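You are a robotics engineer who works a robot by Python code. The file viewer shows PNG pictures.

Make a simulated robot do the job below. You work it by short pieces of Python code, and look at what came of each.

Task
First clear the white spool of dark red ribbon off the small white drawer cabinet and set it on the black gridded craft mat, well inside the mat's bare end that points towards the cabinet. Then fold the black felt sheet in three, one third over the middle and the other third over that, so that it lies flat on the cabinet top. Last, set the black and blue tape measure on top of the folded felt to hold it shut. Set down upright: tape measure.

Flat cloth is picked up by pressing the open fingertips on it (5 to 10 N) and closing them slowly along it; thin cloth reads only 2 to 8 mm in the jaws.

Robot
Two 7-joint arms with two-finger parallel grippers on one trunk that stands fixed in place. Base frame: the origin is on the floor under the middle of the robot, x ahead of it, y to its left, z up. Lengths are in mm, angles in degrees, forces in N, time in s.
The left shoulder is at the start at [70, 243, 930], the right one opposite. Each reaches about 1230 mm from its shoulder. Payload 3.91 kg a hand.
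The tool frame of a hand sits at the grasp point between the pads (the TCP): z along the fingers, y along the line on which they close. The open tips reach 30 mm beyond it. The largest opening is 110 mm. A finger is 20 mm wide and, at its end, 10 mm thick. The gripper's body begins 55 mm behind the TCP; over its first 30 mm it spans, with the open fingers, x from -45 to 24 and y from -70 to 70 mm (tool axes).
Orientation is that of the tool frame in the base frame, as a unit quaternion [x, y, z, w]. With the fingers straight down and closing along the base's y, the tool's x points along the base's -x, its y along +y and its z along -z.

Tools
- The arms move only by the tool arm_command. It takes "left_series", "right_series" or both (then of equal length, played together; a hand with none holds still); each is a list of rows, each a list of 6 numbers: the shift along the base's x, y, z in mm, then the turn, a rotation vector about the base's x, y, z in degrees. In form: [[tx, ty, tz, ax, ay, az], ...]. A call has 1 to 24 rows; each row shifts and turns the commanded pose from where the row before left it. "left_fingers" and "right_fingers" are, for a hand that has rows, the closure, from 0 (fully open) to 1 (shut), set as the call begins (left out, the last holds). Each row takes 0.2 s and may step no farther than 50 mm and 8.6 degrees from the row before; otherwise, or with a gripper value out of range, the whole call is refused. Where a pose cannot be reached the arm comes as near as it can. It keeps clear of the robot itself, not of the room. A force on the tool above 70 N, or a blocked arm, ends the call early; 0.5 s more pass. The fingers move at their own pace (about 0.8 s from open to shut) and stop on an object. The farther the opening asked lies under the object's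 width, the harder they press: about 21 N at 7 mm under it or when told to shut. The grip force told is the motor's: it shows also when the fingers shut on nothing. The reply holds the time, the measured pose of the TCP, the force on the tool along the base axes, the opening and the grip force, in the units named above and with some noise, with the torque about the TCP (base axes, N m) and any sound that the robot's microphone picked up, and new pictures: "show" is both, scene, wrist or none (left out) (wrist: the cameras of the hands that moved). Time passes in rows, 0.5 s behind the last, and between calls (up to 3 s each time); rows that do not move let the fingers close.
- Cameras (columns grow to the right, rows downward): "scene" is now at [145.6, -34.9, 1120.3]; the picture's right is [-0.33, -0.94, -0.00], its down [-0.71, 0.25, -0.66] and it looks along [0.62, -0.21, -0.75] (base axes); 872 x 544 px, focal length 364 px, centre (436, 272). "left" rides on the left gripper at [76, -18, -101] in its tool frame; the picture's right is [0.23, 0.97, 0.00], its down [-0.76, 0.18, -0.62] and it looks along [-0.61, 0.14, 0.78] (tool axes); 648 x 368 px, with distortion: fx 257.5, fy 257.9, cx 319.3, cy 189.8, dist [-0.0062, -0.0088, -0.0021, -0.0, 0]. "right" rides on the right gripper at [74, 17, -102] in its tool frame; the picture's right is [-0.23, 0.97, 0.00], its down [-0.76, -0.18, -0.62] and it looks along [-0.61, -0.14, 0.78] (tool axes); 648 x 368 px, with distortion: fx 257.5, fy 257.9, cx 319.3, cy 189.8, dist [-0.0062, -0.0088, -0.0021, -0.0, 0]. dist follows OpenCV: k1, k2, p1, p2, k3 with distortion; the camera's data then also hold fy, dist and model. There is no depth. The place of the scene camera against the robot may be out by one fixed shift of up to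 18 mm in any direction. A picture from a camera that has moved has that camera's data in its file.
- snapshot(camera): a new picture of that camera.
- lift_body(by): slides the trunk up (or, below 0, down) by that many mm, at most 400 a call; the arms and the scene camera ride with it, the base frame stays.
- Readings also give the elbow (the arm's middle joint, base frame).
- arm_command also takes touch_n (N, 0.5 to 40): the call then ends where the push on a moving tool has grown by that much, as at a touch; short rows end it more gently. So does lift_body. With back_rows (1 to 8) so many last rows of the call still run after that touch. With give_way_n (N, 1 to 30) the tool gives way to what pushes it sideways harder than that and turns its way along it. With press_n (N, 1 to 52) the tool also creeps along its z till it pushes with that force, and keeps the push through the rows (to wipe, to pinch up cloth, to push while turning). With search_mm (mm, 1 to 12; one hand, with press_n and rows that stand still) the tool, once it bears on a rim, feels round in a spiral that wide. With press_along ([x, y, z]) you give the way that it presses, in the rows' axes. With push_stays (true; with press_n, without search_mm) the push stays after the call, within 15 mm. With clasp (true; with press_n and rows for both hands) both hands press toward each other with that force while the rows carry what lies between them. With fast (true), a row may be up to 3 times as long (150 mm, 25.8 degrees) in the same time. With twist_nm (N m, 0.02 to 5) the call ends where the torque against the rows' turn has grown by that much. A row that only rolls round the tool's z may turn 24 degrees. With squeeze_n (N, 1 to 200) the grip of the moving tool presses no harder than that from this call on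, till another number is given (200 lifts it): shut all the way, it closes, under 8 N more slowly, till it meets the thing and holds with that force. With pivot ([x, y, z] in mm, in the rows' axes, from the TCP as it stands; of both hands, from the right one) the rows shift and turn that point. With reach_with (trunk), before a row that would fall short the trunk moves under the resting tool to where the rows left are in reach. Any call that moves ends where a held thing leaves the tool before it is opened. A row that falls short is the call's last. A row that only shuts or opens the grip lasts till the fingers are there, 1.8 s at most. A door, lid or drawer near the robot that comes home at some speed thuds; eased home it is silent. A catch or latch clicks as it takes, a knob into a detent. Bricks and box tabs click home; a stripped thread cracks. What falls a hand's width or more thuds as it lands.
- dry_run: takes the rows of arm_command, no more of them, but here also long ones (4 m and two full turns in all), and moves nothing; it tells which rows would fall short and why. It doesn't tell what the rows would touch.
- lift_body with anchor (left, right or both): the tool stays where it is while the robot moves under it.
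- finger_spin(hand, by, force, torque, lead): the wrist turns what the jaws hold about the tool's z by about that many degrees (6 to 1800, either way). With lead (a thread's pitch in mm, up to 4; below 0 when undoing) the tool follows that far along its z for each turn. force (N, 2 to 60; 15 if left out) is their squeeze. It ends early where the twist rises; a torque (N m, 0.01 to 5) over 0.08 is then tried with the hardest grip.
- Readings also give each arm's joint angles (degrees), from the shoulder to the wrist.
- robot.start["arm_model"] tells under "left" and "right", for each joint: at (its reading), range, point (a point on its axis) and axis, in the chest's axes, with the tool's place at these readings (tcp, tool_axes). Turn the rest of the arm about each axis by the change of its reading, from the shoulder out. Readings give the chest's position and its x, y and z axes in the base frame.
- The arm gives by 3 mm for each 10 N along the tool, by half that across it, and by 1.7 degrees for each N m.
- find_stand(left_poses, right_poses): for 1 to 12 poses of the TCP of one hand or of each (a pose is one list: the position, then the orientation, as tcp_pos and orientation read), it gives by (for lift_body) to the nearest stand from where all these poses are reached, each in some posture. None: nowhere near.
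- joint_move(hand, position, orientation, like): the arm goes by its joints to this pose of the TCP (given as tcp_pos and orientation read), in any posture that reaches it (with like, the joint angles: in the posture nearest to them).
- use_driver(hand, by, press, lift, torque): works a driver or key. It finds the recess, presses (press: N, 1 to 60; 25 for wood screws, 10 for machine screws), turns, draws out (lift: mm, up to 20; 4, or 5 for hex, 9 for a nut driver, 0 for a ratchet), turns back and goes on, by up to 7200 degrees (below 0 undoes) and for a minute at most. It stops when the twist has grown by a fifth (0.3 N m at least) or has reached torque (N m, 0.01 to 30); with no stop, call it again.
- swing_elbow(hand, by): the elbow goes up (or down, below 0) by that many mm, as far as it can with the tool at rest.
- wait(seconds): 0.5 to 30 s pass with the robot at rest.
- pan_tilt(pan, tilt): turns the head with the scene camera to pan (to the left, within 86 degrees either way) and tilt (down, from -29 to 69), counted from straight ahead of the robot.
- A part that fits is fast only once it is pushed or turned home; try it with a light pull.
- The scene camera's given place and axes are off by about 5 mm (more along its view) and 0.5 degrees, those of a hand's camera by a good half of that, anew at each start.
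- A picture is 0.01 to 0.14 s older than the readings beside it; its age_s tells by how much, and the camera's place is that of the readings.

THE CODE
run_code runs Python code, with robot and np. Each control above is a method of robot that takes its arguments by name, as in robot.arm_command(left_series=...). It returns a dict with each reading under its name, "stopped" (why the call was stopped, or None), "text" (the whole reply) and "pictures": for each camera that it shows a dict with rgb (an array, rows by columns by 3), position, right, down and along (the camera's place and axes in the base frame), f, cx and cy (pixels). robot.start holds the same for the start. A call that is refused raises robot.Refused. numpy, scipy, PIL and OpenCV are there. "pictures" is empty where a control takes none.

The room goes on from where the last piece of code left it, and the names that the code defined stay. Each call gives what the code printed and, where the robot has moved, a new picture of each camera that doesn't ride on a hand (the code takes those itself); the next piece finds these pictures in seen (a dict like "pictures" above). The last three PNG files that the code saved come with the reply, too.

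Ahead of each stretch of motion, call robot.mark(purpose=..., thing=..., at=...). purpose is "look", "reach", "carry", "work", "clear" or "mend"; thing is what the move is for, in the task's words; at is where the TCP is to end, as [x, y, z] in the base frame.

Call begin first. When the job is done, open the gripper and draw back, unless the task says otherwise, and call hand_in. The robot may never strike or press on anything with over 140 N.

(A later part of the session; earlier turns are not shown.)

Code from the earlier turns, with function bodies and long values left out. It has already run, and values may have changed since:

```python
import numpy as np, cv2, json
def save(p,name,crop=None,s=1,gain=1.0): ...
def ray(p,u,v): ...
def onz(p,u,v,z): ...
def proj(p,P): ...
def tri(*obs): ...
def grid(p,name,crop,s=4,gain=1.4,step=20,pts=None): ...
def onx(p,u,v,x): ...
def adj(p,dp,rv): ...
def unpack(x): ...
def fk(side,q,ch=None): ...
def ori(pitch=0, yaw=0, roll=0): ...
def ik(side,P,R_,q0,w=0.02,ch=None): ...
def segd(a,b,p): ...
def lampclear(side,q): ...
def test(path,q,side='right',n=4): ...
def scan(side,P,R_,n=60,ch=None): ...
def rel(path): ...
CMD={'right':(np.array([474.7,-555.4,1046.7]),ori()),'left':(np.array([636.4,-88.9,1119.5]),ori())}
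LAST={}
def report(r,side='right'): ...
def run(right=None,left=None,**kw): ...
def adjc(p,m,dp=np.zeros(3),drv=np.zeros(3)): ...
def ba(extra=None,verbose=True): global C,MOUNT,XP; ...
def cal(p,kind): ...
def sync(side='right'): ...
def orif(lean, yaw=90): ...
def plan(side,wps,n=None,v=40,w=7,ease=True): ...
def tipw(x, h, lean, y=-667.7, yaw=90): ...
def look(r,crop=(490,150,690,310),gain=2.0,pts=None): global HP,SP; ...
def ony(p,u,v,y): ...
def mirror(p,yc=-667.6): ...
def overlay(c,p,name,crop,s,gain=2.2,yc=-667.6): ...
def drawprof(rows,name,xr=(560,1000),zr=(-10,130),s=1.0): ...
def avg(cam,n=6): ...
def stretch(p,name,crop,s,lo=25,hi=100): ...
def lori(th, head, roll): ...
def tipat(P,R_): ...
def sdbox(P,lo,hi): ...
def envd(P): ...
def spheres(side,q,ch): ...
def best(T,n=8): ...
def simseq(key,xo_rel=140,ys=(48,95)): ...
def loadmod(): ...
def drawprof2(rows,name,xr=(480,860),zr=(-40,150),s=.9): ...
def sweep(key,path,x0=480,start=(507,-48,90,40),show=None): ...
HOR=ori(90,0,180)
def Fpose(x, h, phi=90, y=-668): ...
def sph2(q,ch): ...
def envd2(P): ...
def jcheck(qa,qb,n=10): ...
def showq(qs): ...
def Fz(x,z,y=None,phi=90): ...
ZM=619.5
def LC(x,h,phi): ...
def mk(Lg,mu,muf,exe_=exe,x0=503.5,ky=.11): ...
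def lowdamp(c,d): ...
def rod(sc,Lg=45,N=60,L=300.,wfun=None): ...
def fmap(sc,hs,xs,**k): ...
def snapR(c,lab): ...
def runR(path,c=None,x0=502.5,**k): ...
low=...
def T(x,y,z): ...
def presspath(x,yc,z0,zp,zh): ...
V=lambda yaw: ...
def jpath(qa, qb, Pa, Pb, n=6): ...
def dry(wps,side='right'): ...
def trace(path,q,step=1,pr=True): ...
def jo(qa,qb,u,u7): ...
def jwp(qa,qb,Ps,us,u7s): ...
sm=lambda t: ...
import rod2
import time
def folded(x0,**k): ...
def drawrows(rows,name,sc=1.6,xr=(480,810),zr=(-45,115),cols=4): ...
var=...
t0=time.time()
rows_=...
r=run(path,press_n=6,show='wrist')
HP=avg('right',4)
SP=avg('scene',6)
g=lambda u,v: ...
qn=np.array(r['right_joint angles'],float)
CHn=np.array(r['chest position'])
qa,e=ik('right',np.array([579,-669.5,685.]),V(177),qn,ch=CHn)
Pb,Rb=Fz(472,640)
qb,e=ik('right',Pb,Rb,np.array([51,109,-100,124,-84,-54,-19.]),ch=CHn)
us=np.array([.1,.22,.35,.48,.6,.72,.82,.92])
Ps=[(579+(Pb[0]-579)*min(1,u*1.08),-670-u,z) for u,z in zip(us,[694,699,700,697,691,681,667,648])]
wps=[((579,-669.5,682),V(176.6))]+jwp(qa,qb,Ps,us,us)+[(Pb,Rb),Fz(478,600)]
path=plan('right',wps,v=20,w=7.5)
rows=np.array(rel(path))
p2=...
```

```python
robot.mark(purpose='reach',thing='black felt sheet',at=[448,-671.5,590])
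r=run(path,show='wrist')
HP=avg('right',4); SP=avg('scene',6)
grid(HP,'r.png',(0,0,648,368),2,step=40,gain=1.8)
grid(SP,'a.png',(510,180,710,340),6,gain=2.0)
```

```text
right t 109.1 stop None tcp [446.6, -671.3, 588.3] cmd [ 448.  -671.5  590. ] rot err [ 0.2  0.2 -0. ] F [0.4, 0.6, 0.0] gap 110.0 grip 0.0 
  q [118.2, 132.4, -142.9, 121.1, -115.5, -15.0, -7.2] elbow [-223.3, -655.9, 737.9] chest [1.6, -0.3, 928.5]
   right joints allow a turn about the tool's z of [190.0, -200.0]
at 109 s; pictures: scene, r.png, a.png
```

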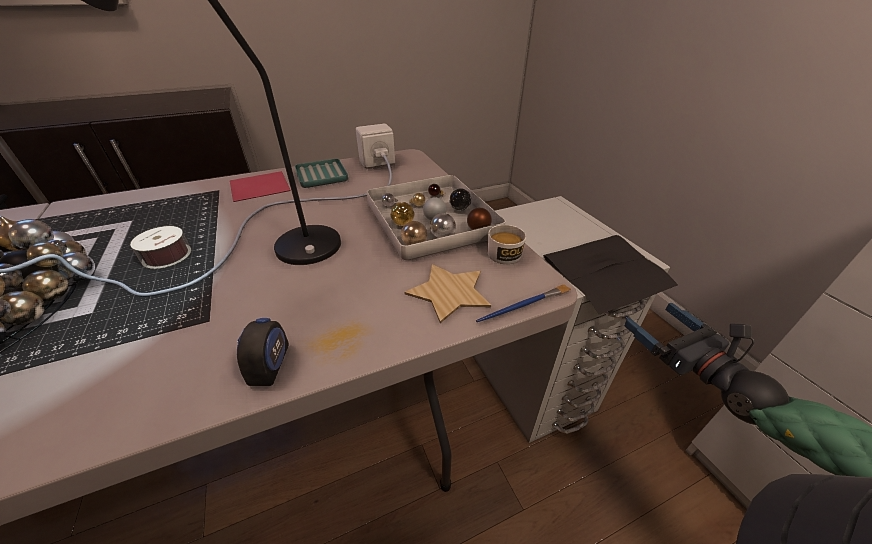

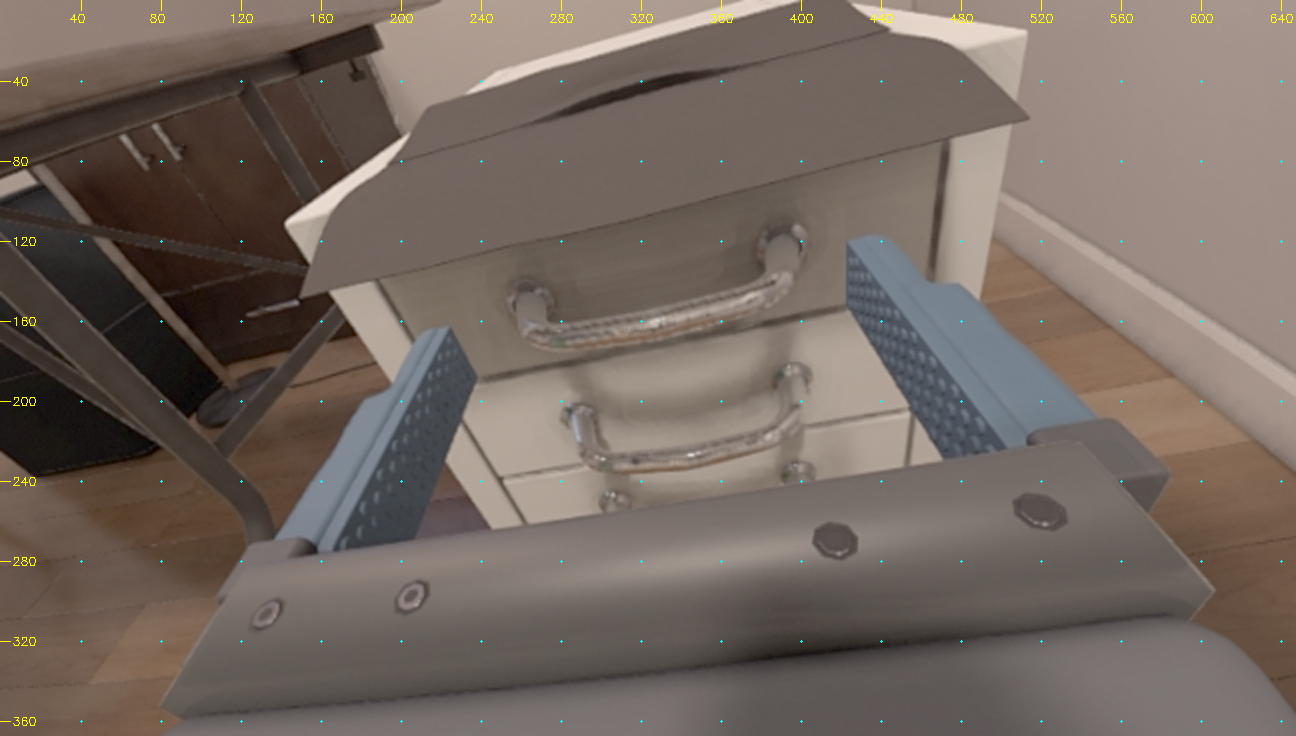

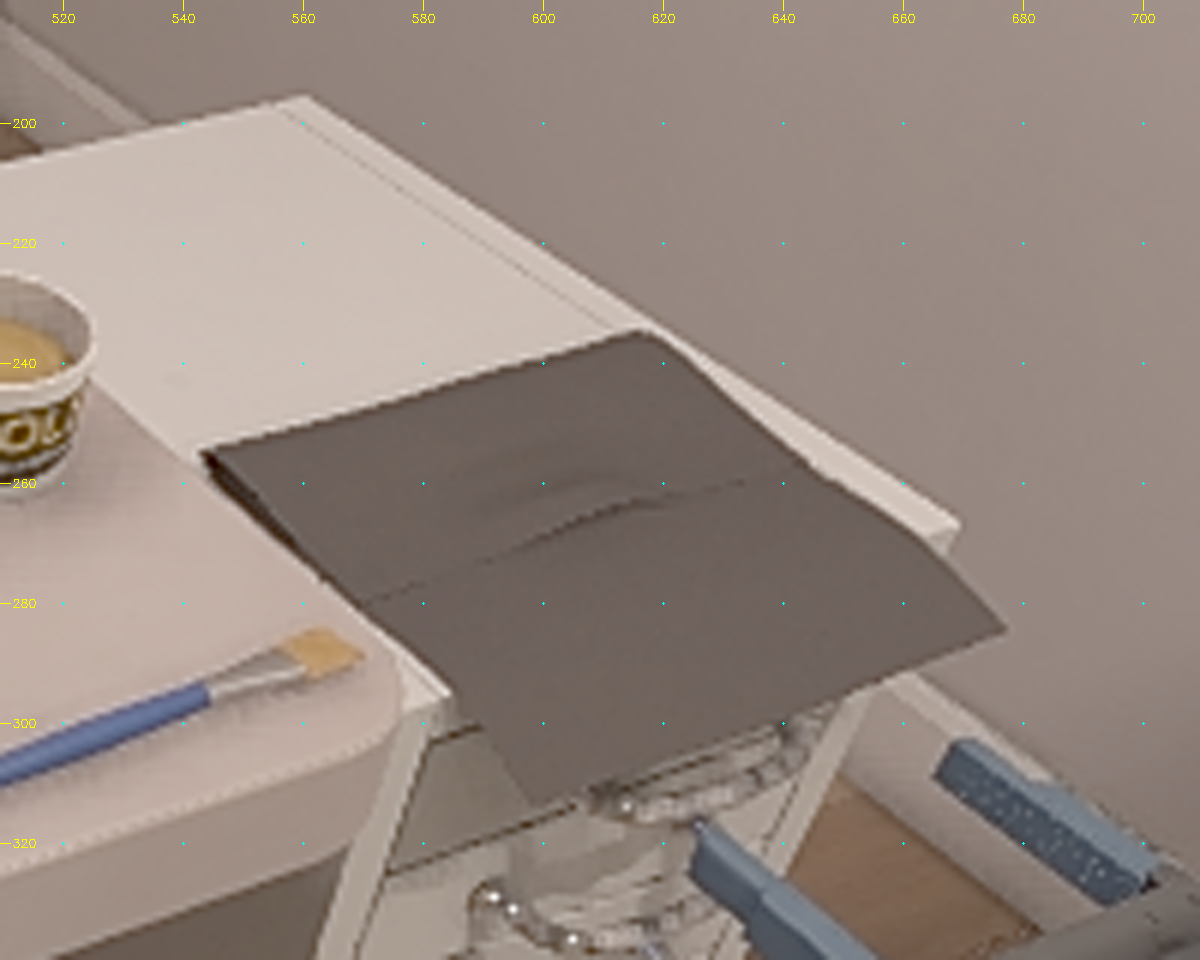

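```python
print('R',tri((HP,514.5,58.5),(SP,*g(1008,628))),'L',tri((HP,150,147),(SP,*g(538,810))))
print('R',ony(HP,514.5,58.5,-788).round(1),'L',ony(HP,150,147,-556).round(1),'cabFR',onz(HP,513,15.5,617.5).round(1),'cabFL',onz(HP,142,111,617.5).round(1))
for u,v in [(200,136),(260,122.5),(320,108),(400,88),(470,70)]: print(onx(HP,u,v,503).round(1))
print('flap edge',onz(HP,194,82,623).round(1),onz(HP,444,14,623).round(1))
ent=[Fz(492,593),Fz(505,590),Fz(518,593),Fz(543,597)]
sw=[Fz(x,ZM+h,phi=f) for x,h,f in low[:-2]+[(628,48,90),(628,24,90)]]
r_=dry(ent+sw)
qn=np.array(r['right_joint angles'],float); CHn=np.array(r['chest position'])
qe,mn=trace([CMD['right']]+ent+sw,qn,1)
```

```text
R (array([ 511.7, -796.3,  602.8]), [0.6, 0.6]) L (array([ 504.9, -558.4,  604.1]), [1.2, 1.2])
R [ 499.2 -788.   606.8] L [ 506.5 -556.   602.4] cabFR [ 547.8 -812.2  617.5] cabFL [ 546.8 -535.8  617.5]
[ 503.  -596.7  603.1]
[ 503.  -639.   602.7]
[ 503.  -678.6  603. ]
[ 503.  -727.3  603.8]
[ 503.  -766.6  604.7]
flap edge [ 574.9 -573.6  623. ] [ 580.2 -779.9  623. ]
14 every row is in reach
0 [ 448. -672.  590.] [ 119.  132. -143.  120. -115.  -15.   -7.] 0.0 clear [192.  70. 306. 228.  31. 228.] elb [-221. -656.  735.]
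1 [ 462. -672.  583.] [ 122.  132. -145.  119. -115.  -14.   -8.] 0.0 clear [195.  56. 301. 221.  15. 230.] elb [-209. -658.  721.]
2 [ 475. -672.  580.] [ 125.  131. -147.  118. -114.  -13.   -9.] 0.0 clear [197.  43. 296. 216.   3. 233.] elb [-199. -658.  709.]
3 [ 488. -672.  583.] [ 129.  133. -147.  118. -122.   -9.   -3.] 0.0 clear [195.  30. 287. 210.   1. 236.] elb [-192. -646.  680.]
4 [ 513. -672.  587.] [ 135.  136. -147.  117. -164.   -3.   37.] 5.9 clear [190.   8. 274. 205.   8. 241.] elb [-177. -631.  643.]
5 [ 513. -672.  610.] [ 135.  136. -146.  119. -164.   -2.   37.] 0.0 clear [180.   5. 262. 202.  27. 244.] elb [-175. -632.  644.]
6 [ 516. -672.  632.] [ 134.  134. -144.  120. -163.   -0.   38.] 0.0 clear [172.   6. 251. 201.  49. 245.] elb [-173. -640.  653.]
7 [ 522. -672.  652.] [ 129.  129. -140.  122. -160.    6.   41.] 0.0 clear [165.  19. 241. 199.  64. 242.] elb [-167. -673.  702.]
8 [ 532. -672.  669.] [ 120.  122. -133.  124. -153.   13.   42.] 0.0 clear [162.  31. 232. 197.  81. 201.] elb [-147. -714.  776.]
9 [ 547. -672.  681.] [ 110.  115. -125.  124. -141.   20.   39.] 0.0 clear [161.  40. 223. 194.  91. 173.] elb [-116. -742.  839.]
10 [ 563. -672.  686.] [ 107.  112. -121.  123. -136.   23.   37.] 0.0 clear [161.  44. 216. 192.  99. 162.] elb [ -91. -753.  860.]
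11 [ 579. -672.  683.] [ 114.  112. -128.  121. -143.   21.   41.] 0.0 clear [161.  42. 212. 191.  97. 163.] elb [ -83. -752.  838.]
12 [ 592. -672.  670.] [ 135.  120. -144.  119. -154.   14.   41.] 0.0 clear [162.  30. 211. 191.  68. 196.] elb [ -92. -719.  732.]
13 [ 598. -672.  658.] [ 139.  124. -147.  117. -164.    5.   46.] 16.4 clear [169.  17. 216. 194.  51. 218.] elb [-101. -697.  690.]
14 [ 598. -672.  634.] [ 136.  123. -147.  116. -164.    3.   47.] 27.4 clear [175.  12. 226. 196.  35. 210.] elb [-103. -705.  708.]
at 109 s; pictures: scene
```

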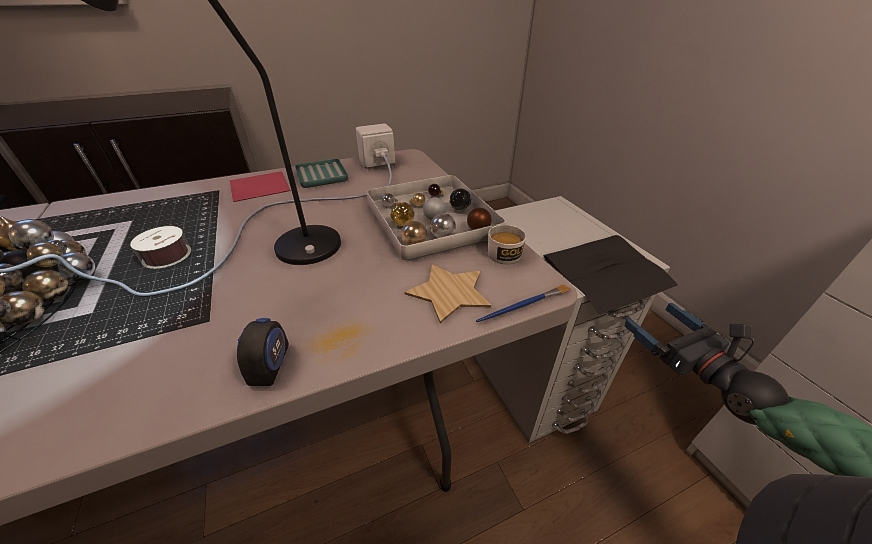

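```python
r=robot.swing_elbow(hand='right',by=270); LAST['r']=r; report(r)
qn=np.array(r['right_joint angles'],float); CHn=np.array(r['chest position'])
qe,mn=trace([CMD['right']]+ent+sw,qn,2)
```

```text
right t 113.4 stop None tcp [447.5, -672.5, 587.7] cmd [ 448.  -671.5  590. ] rot err [ 0.1 -0.   0.1] F [-0.6, -0.2, 0.3] gap 110.0 grip 0.2 
  q [41.6, 105.7, -100.0, 121.3, -83.1, -58.8, -18.5] elbow [-9.6, -772.3, 1000.7] chest [2.7, -0.4, 924.8]
0 [ 448. -672.  590.] [  42.  105. -100.  121.  -83.  -58.  -19.] 0.0 clear [192.  70. 306. 228.  31. 144.] elb [ -10. -771. 1001.]
2 [ 475. -672.  580.] [ 43. 103. -98. 119. -81. -57. -19.] 0.0 clear [197.  43. 296. 216.   3. 140.] elb [   6. -775.  983.]
4 [ 513. -672.  587.] [ 44. 101. -96. 117. -78. -53. -21.] 0.0 clear [191.   5. 273. 202.   5. 138.] elb [  18. -777.  969.]
6 [ 516. -672.  632.] [ 45. 104. -93. 120. -77. -49. -21.] 0.0 clear [172.   6. 251. 201.  49. 143.] elb [  -5. -772.  993.]
8 [ 532. -672.  669.] [ 43. 109. -82. 124. -59. -29. -31.] 0.0 clear [162.  31. 232. 197.  81. 153.] elb [ -28. -762. 1035.]
10 [ 563. -672.  686.] [ 22. 112. -59. 123. -33. -19. -47.] 0.0 clear [162.  44. 216. 192.  99. 163.] elb [  18. -752. 1094.]
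12 [ 592. -672.  670.] [ 29. 105. -67. 119. -57. -32. -31.] 0.0 clear [162.  30. 211. 191.  68. 144.] elb [  28. -771. 1023.]
14 [ 598. -672.  634.] [ 28.  99. -71. 115. -71. -46. -23.] 0.0 clear [171.  -1. 222. 191.  15. 136.] elb [  55. -779.  972.]
at 113 s; pictures: scene
```

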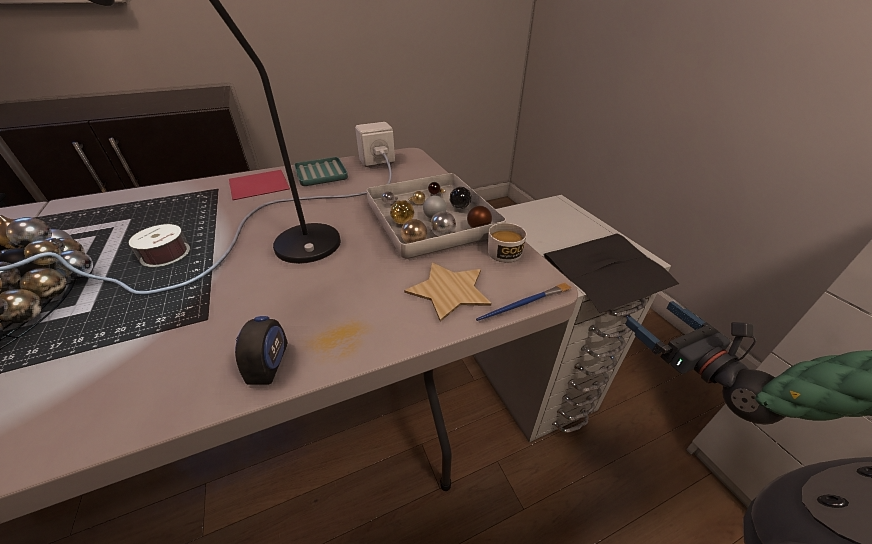

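```python
sync()
robot.mark(purpose='reach',thing='black felt sheet',at=[513,-671.5,590])
path=plan('right',[Fz(490,595.5),Fz(504,594.5),Fz(520,596),Fz(535,598),Fz(542.5,600)],v=9)
r=run(path,show='wrist')
HP=avg('right',4); SP=avg('scene',6)
grid(HP,'r.png',(0,0,648,368),2,step=40,gain=1.8)
grid(SP,'a.png',(510,180,710,340),6,gain=2.0)
```

```text
right t 115.8 stop None tcp [512.4, -671.4, 588.6] cmd [ 512.5 -671.5  590. ] rot err [ 0.2 -0.  -0. ] F [0.8, -0.1, 1.3] gap 110.0 grip 0.0 
  q [43.3, 101.6, -95.5, 118.3, -78.6, -53.8, -20.7] elbow [16.5, -779.6, 978.0] chest [3.1, -0.5, 924.8]
   right joints allow a turn about the tool's z of [190.0, -150.0]
at 116 s; pictures: scene, r.png, a.png
```

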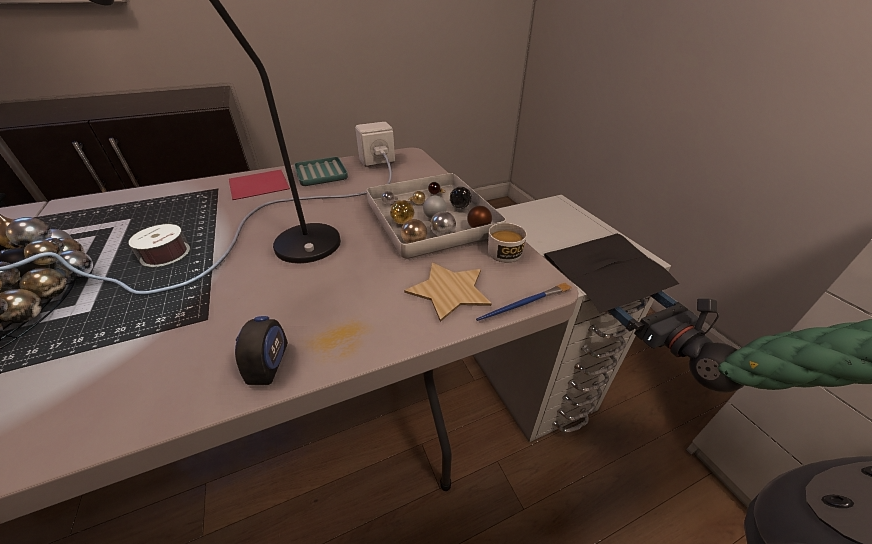

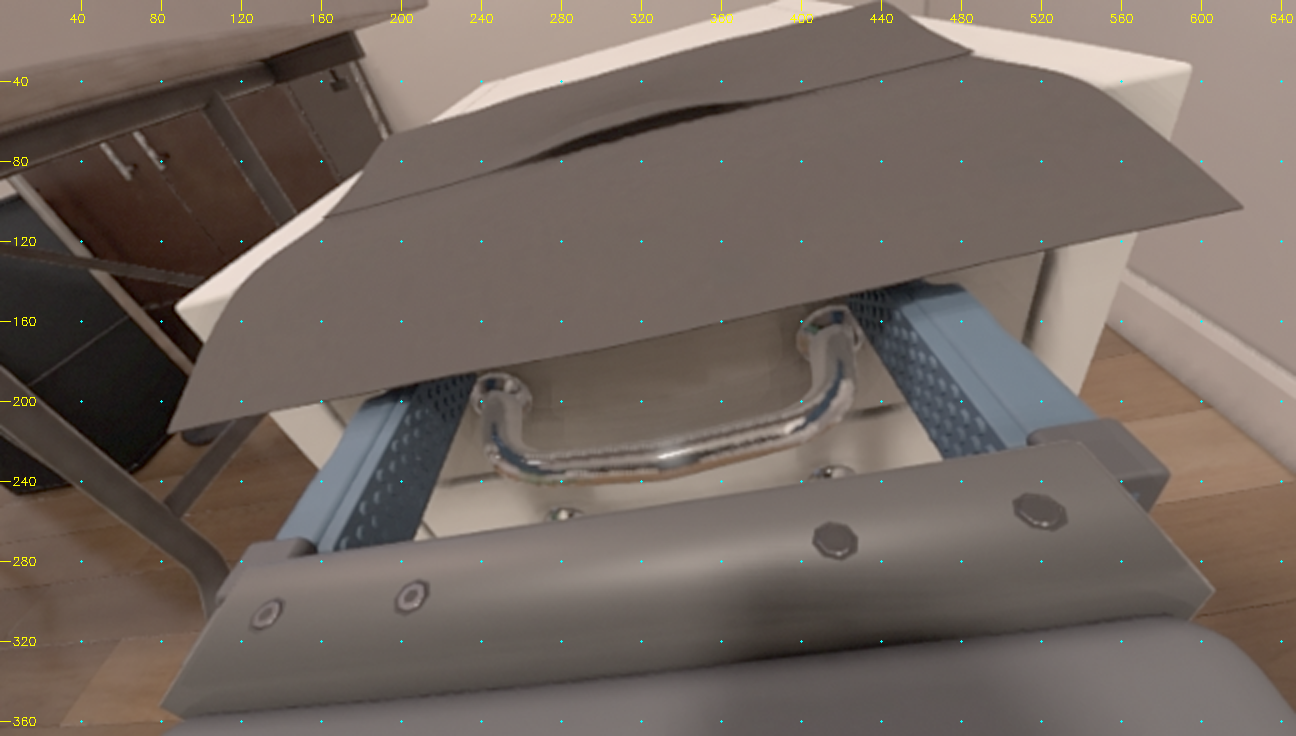

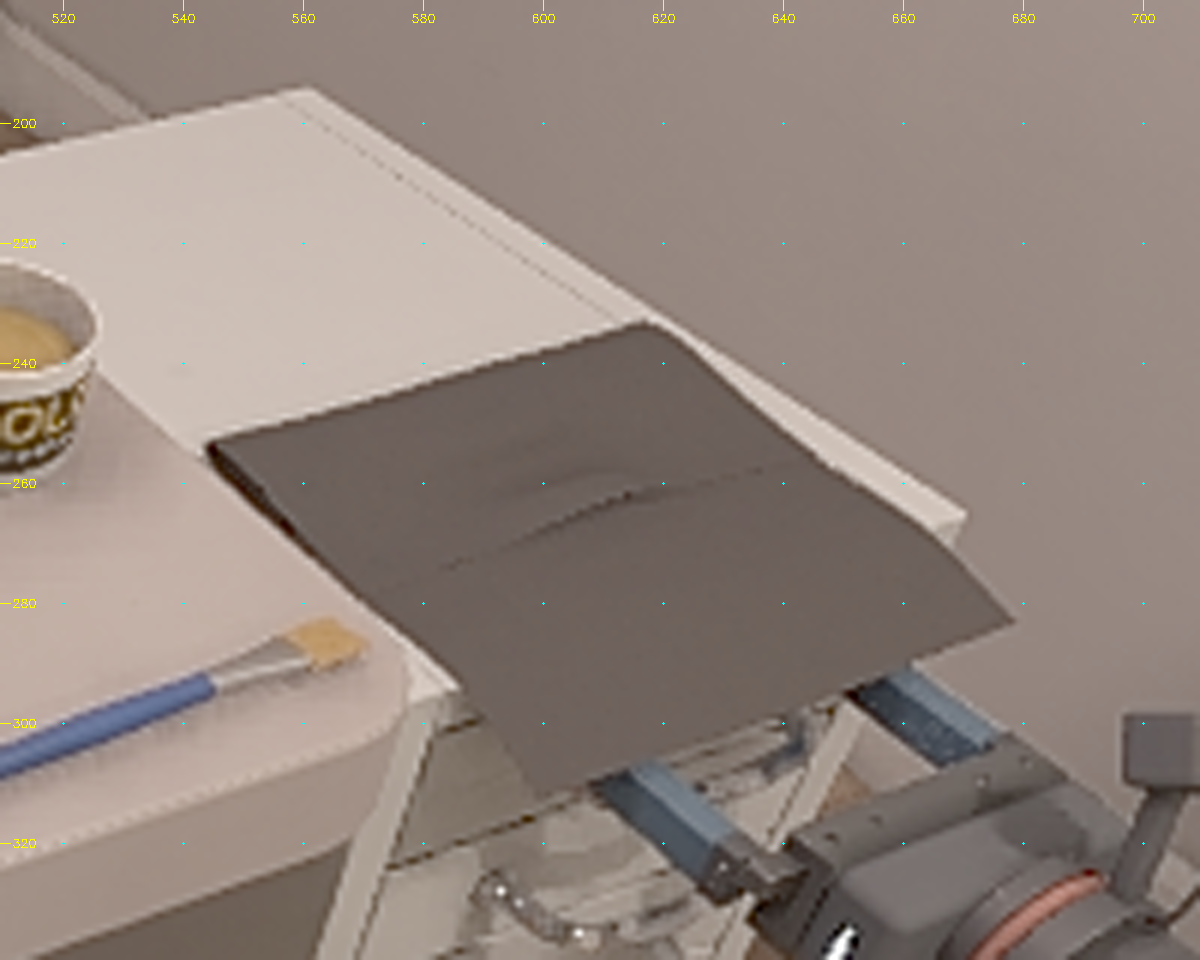

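```python
t0=time.time(); rows_=[]
for kw in (dict(Lg=46,mu=.4,muf=1.5,ky=.11),dict(Lg=46,mu=.55,muf=1.5,ky=.11)):
    for nm,mk in (('flat',lambda: rod2.Rod(x0=497.5,**kw)),('fold',lambda: folded(497.5,**kw))):
        c,row,dr=runR(var['base']+[(628,31,90)],c=mk())
        i=np.argmin(c.x[:60,0]); print(nm,kw,dr,'crease s',round(i*c.ds),'x',c.x[i].round(1),'edge',c.x[0].round(1),'other end',c.x[-1].round(1),'max x',c.x[:,0].max().round(1),round(time.time()-t0))
        rows_+= [row[5],row[6],row[-2]]
drawrows(rows_,'m1.png',cols=3,sc=1.4)
```

```text
flat {'Lg': 46, 'mu': 0.4, 'muf': 1.5, 'ky': 0.11} [500.0, -17.0] crease s 102 x [600.8   3.7] edge [700.6   5. ] other end [798.2  -0. ] max x 798.2 6
fold {'Lg': 46, 'mu': 0.4, 'muf': 1.5, 'ky': 0.11} [500.0, -17.0] crease s 93 x [608.2   4.3] edge [699.7  10.6] other end [615.4   4.1] max x 713.1 13
flat {'Lg': 46, 'mu': 0.55, 'muf': 1.5, 'ky': 0.11} [500.0, -17.0] crease s 102 x [600.8   3.7] edge [700.6   5. ] other end [798.2  -0. ] max x 798.2 18
fold {'Lg': 46, 'mu': 0.55, 'muf': 1.5, 'ky': 0.11} [500.0, -17.0] crease s 96 x [606.6   2.9] edge [699.1  11.1] other end [612.2   4.3] max x 709.6 25
at 116 s; pictures: m1.png
```

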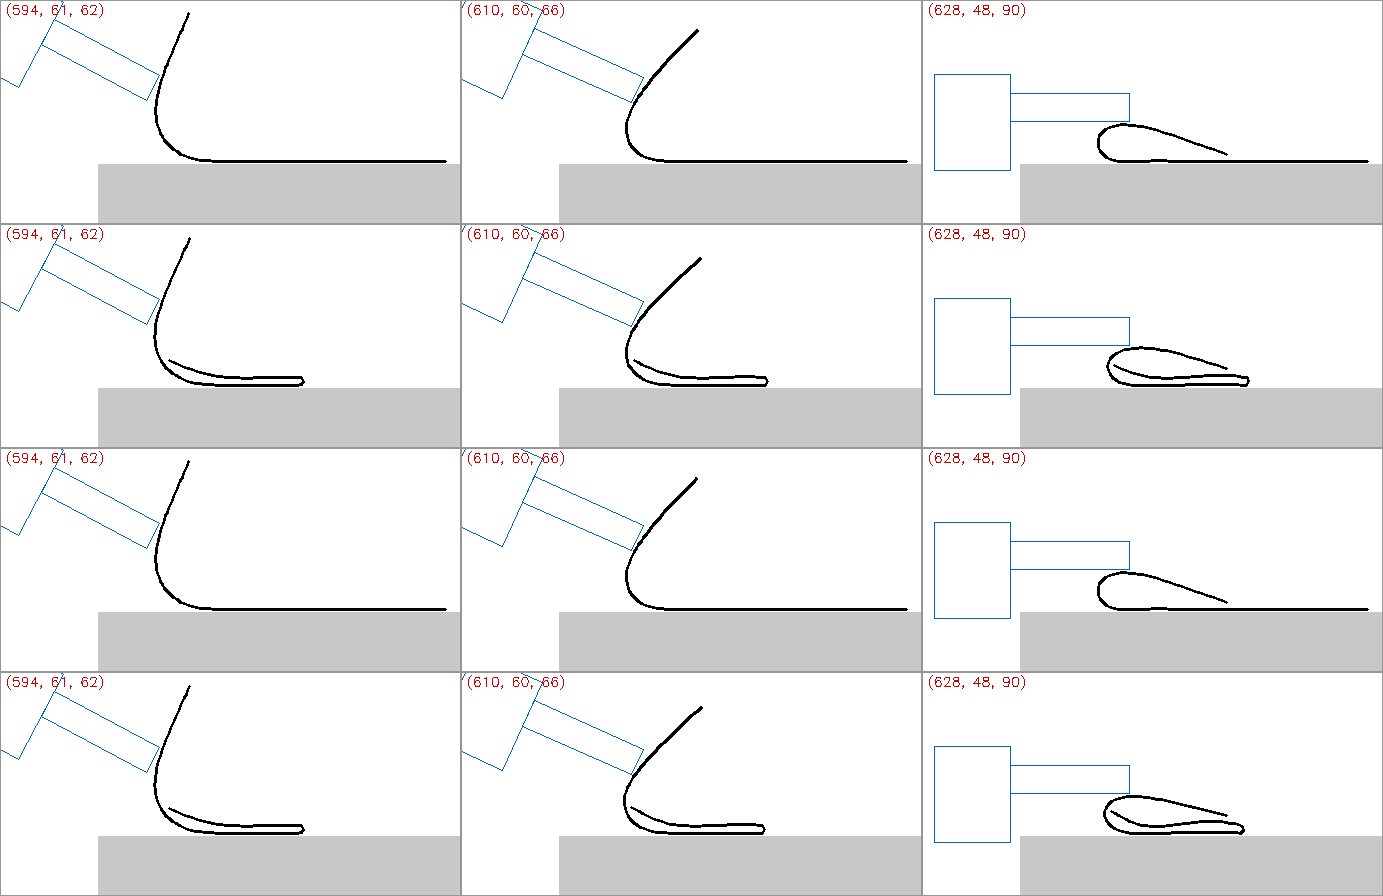

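```python
robot.mark(purpose='work',thing='black felt sheet',at=[598,-671.5,657.5])
path=plan('right',[Fz(x,ZM+h,phi=f) for x,h,f in low[:-2]+[(628,48,90)]],v=13,w=5.5)
print(len(path)-1,robot.dry_run(right_series=rel(path))['text'])
r=run(path,show='wrist')
HP=avg('right',4); SP=avg('scene',6)
grid(HP,'r.png',(0,0,648,368),2,step=40,gain=1.8)
grid(SP,'a.png',(510,180,710,340),6,gain=2.0)
```

```text
18 every row is in reach
right t 119.7 stop None tcp [597.2, -670.6, 656.0] cmd [ 598.  -671.5  657.5] rot err [0.2 0.  0.2] F [-0.5, 0.4, 0.5] gap 110.0 grip 0.0 
  q [41.6, 100.4, -81.5, 117.2, -70.1, -43.4, -24.6] elbow [35.9, -781.7, 973.5] chest [4.4, -0.4, 923.6]
   right joints allow a turn about the tool's z of [200.0, -150.0]
at 120 s; pictures: scene, r.png, a.png
```

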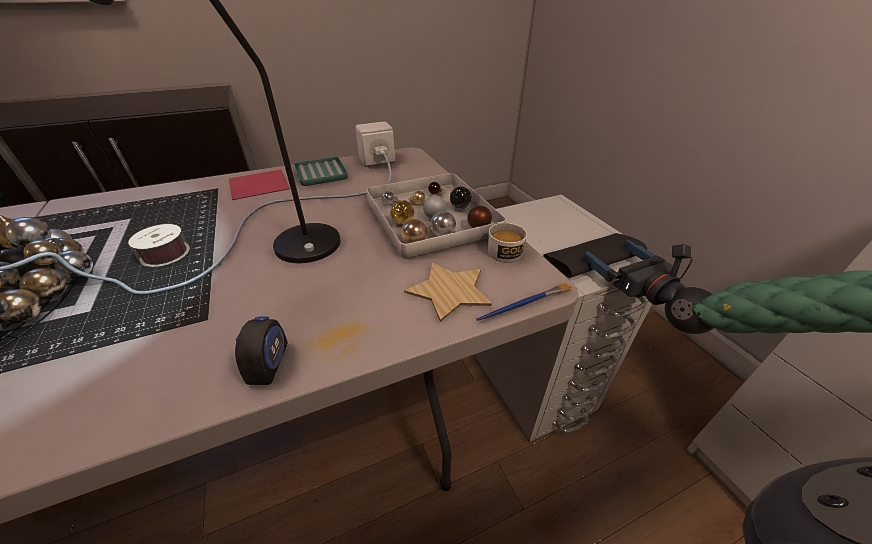

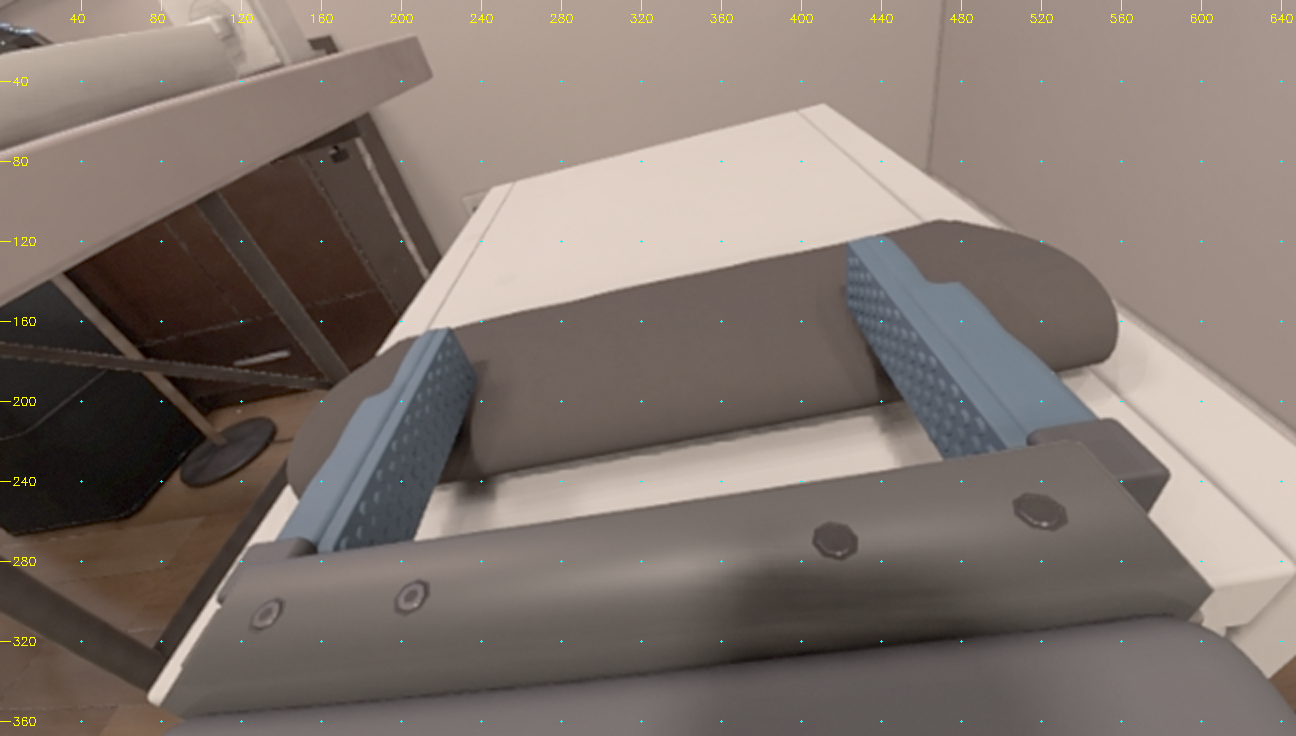

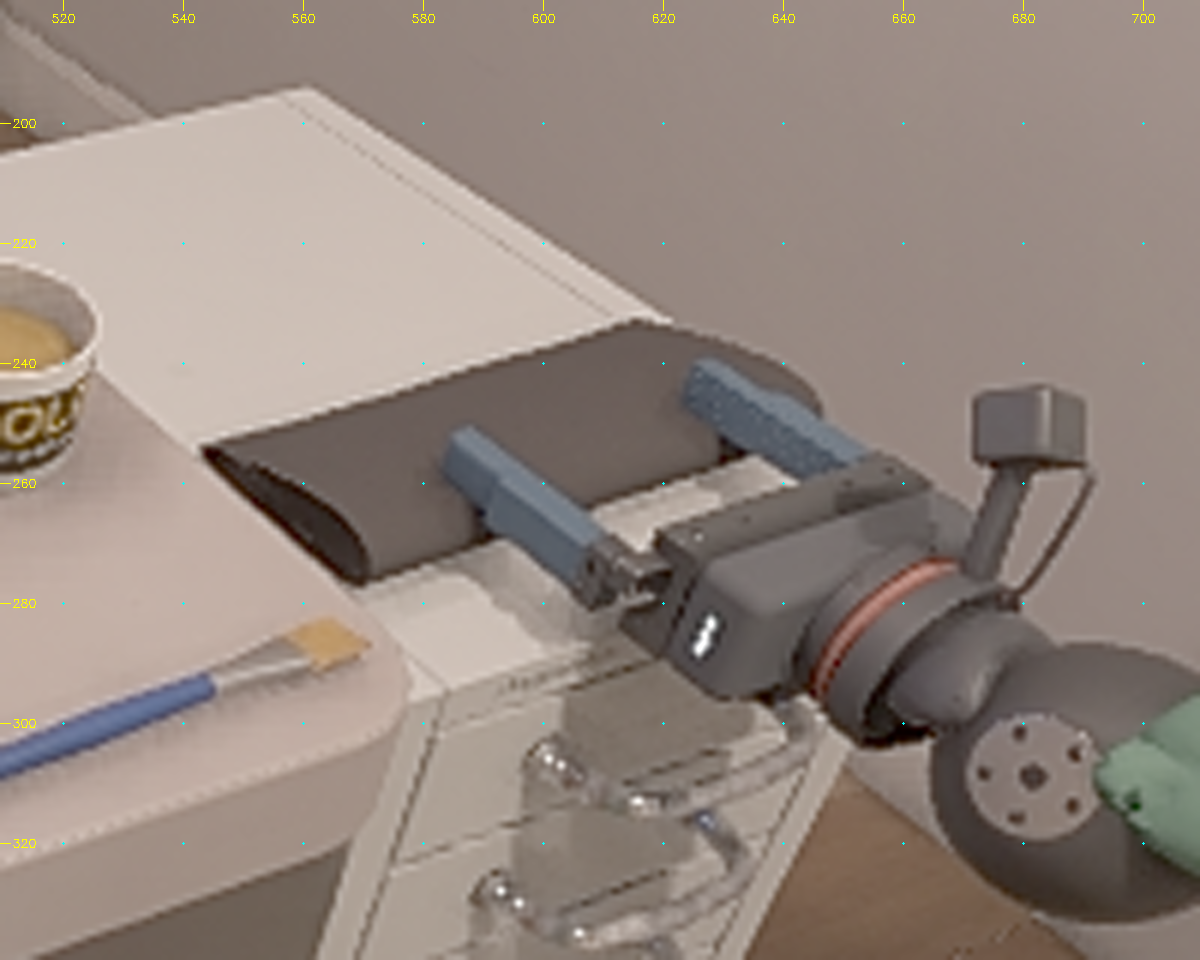

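```python
SP=avg('scene',24); HP=avg('right',12)
stretch(SP,'a.png',(535,225,655,290),10,lo=5,hi=60)
stretch(HP,'r.png',(130,90,590,270),3,lo=20,hi=70)
for n,u,v in [('crease1',203,452),('flapedge',250,464),('top',320,500),('loop',368,570),('bottom',345,580)]:
    print(n,ony(SP,*g(u,v),-559).round(1))
```

```text
crease1 [ 702.3 -559.   622.5]
flapedge [ 675.9 -559.   634.1]
top [ 637.  -559.   643.4]
loop [ 606.2 -559.   632.6]
bottom [ 615.  -559.   621.2]
at 120 s; pictures: a.png, r.png
```

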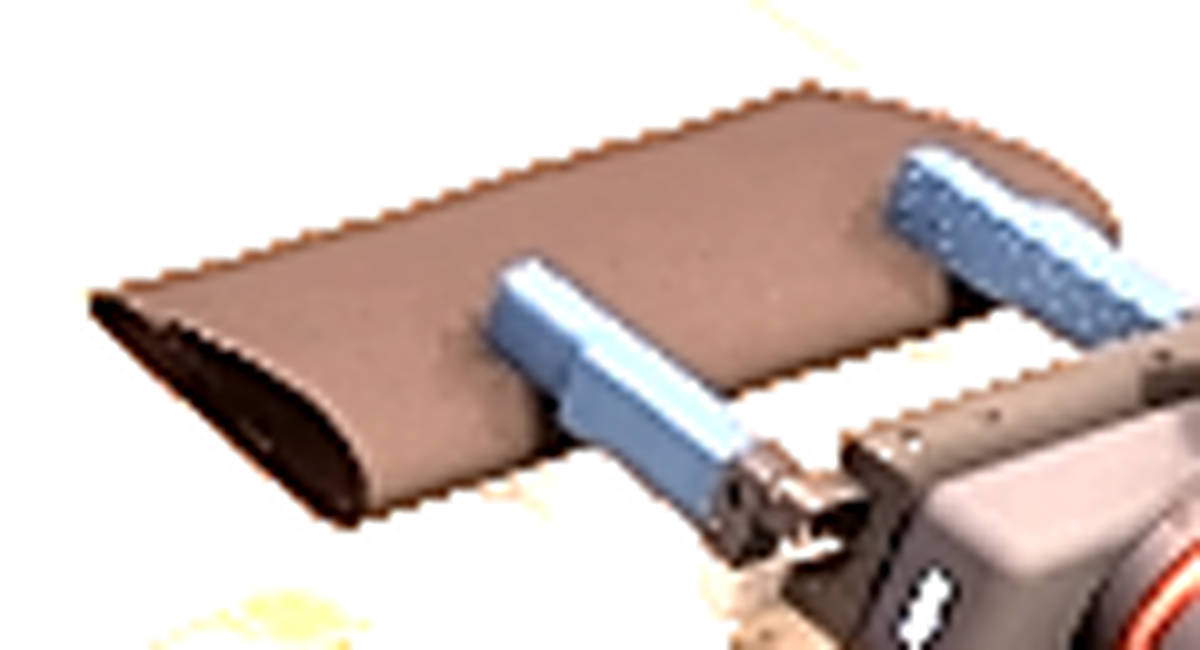

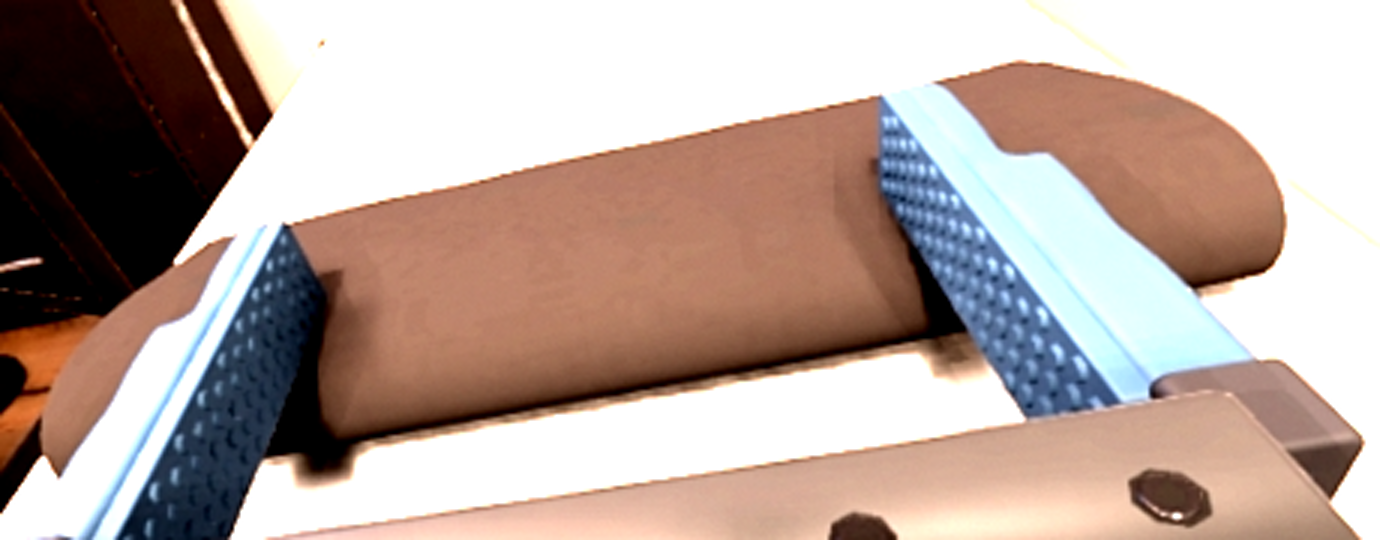

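```python
h=lambda u,v:(130+u/3-.5,90+v/3-.5)
prof=[(1022,61),(1070,67),(1120,79),(1170,98),(1220,125),(1260,160),(1280,195),(1284,225),(1278,255),(1268,270)]
for y in (-786,-790):
    PP=np.array([ony(HP,*h(u,v),y) for u,v in prof]); print(y,PP[:,[0,2]].round().tolist(), np.linalg.norm(np.diff(PP,axis=0),axis=1).sum().round())
prof=[(228,237),(200,246),(170,265),(120,297),(80,335),(50,380),(41,430),(50,465)]
for y in (-553,-557):
    PP=np.array([ony(HP,*h(u,v),y) for u,v in prof]); print(y,PP[:,[0,2]].round().tolist())
for u,v in [(340,440),(600,388),(900,333),(1230,278)]:
    print('front tangent',onz(HP,*h(u,v),624.5).round(1))
for u,v in [(300,222),(450,189),(600,155),(860,100),(1022,61)]:
    print('far silhouette',onz(HP,*h(u,v),627).round(1),onz(HP,*h(u,v),632).round(1))
s_=lambda u,v:(535+u/10-.5,225+v/10-.5)
for u,v in [(88,295),(130,303),(160,328),(175,322),(220,345),(270,370),(320,412),(355,470),(365,505),(345,527),(300,497),(200,400),(92,315)]:
    print((u,v),ony(SP,*s_(u,v),-557).round(1))
```

```text
-786 [[692.0, 630.0], [669.0, 637.0], [651.0, 642.0], [635.0, 645.0], [621.0, 646.0], [610.0, 645.0], [604.0, 642.0], [602.0, 638.0], [601.0, 633.0], [601.0, 629.0]] 104.0
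-790 [[700.0, 625.0], [677.0, 633.0], [657.0, 638.0], [640.0, 642.0], [626.0, 643.0], [615.0, 642.0], [609.0, 639.0], [606.0, 634.0], [605.0, 629.0], [606.0, 625.0]] 109.0
-553 [[703.0, 621.0], [689.0, 628.0], [673.0, 632.0], [651.0, 639.0], [633.0, 641.0], [619.0, 640.0], [609.0, 635.0], [605.0, 629.0]]
-557 [[698.0, 624.0], [683.0, 631.0], [668.0, 635.0], [646.0, 641.0], [629.0, 644.0], [616.0, 643.0], [606.0, 638.0], [602.0, 632.0]]
front tangent [ 602.7 -618.4  624.5]
front tangent [ 605.2 -671.8  624.5]
front tangent [ 606.4 -728.3  624.5]
front tangent [ 605.9 -784.2  624.5]
far silhouette [ 692.1 -584.2  627. ] [ 682.6 -589.4  632. ]
far silhouette [ 692.9 -630.8  627. ] [ 683.4 -633.8  632. ]
far silhouette [ 694.3 -675.   627. ] [ 684.6 -675.8  632. ]
far silhouette [ 694.2 -746.1  627. ] [ 684.6 -743.4  632. ]
far silhouette [ 696.7 -788.5  627. ] [ 687.  -783.7  632. ]
(88, 295) [ 700.9 -557.   626.4]
(130, 303) [ 686.9 -557.   633.3]
(160, 328) [ 675.6 -557.   633.6]
(175, 322) [ 671.5 -557.   638. ]
(220, 345) [ 656.3 -557.   641.7]
(270, 370) [ 640.  -557.   645.7]
(320, 412) [ 622.9 -557.   645.9]
(355, 470) [ 609.  -557.   639.6]
(365, 505) [ 603.6 -557.   633.7]
(345, 527) [ 607.1 -557.   624.8]
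(300, 497) [ 621.7 -557.   622.6]
(200, 400) [ 657.9 -557.   624.7]
(92, 315) [ 698.1 -557.   622.3]
at 120 s; pictures: none, as the robot has not moved
```

```python
robot.mark(purpose='work',thing='black felt sheet',at=[597,-671.5,633])
path=plan('right',[Fz(627.3,651.5)],v=6)
r=run(path)
P0=CMD['right'][0].copy()
r=run([(P0,HOR)]*13,press_n=12,press_along=[0,0,-1],show='wrist')
print(r['right_ft_torque'])
HP=avg('right',6); SP=avg('scene',12)
grid(HP,'r.png',(0,0,648,368),2,step=40,gain=1.8)
grid(SP,'a.png',(510,180,710,340),6,gain=2.0)
```

```text
right t 121.1 stop None tcp [597.6, -671.6, 641.0] cmd [ 597.3 -671.5  641.5] rot err [ 0.  -0.2  0.2] F [0.9, -0.1, 6.0] gap 109.9 grip 0.1 
  q [41.0, 99.4, -82.1, 116.2, -70.8, -44.5, -24.4] elbow [38.7, -783.0, 969.3] chest [4.2, 0.0, 923.7]
   right joints allow a turn about the tool's z of [200.0, -150.0]
right t 123.8 stop None tcp [597.1, -672.2, 639.7] cmd [ 597.1 -672.2  639.7] rot err [-1.3 -0.3  0. ] F [0.1, 0.5, 11.8] gap 109.9 grip 0.0 
  q [40.7, 99.1, -82.2, 116.0, -71.1, -45.0, -25.5] elbow [43.0, -780.1, 967.1] chest [2.6, 0.2, 923.8]
   left_mean force [0.06, -0.07, 0.11]
   right_mean force [-0.21, 0.22, 10.26]
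   right joints allow a turn about the tool's z of [190.0, -150.0]
[-0.74, -0.1, -0.02]
at 124 s; pictures: scene, r.png, a.png
```

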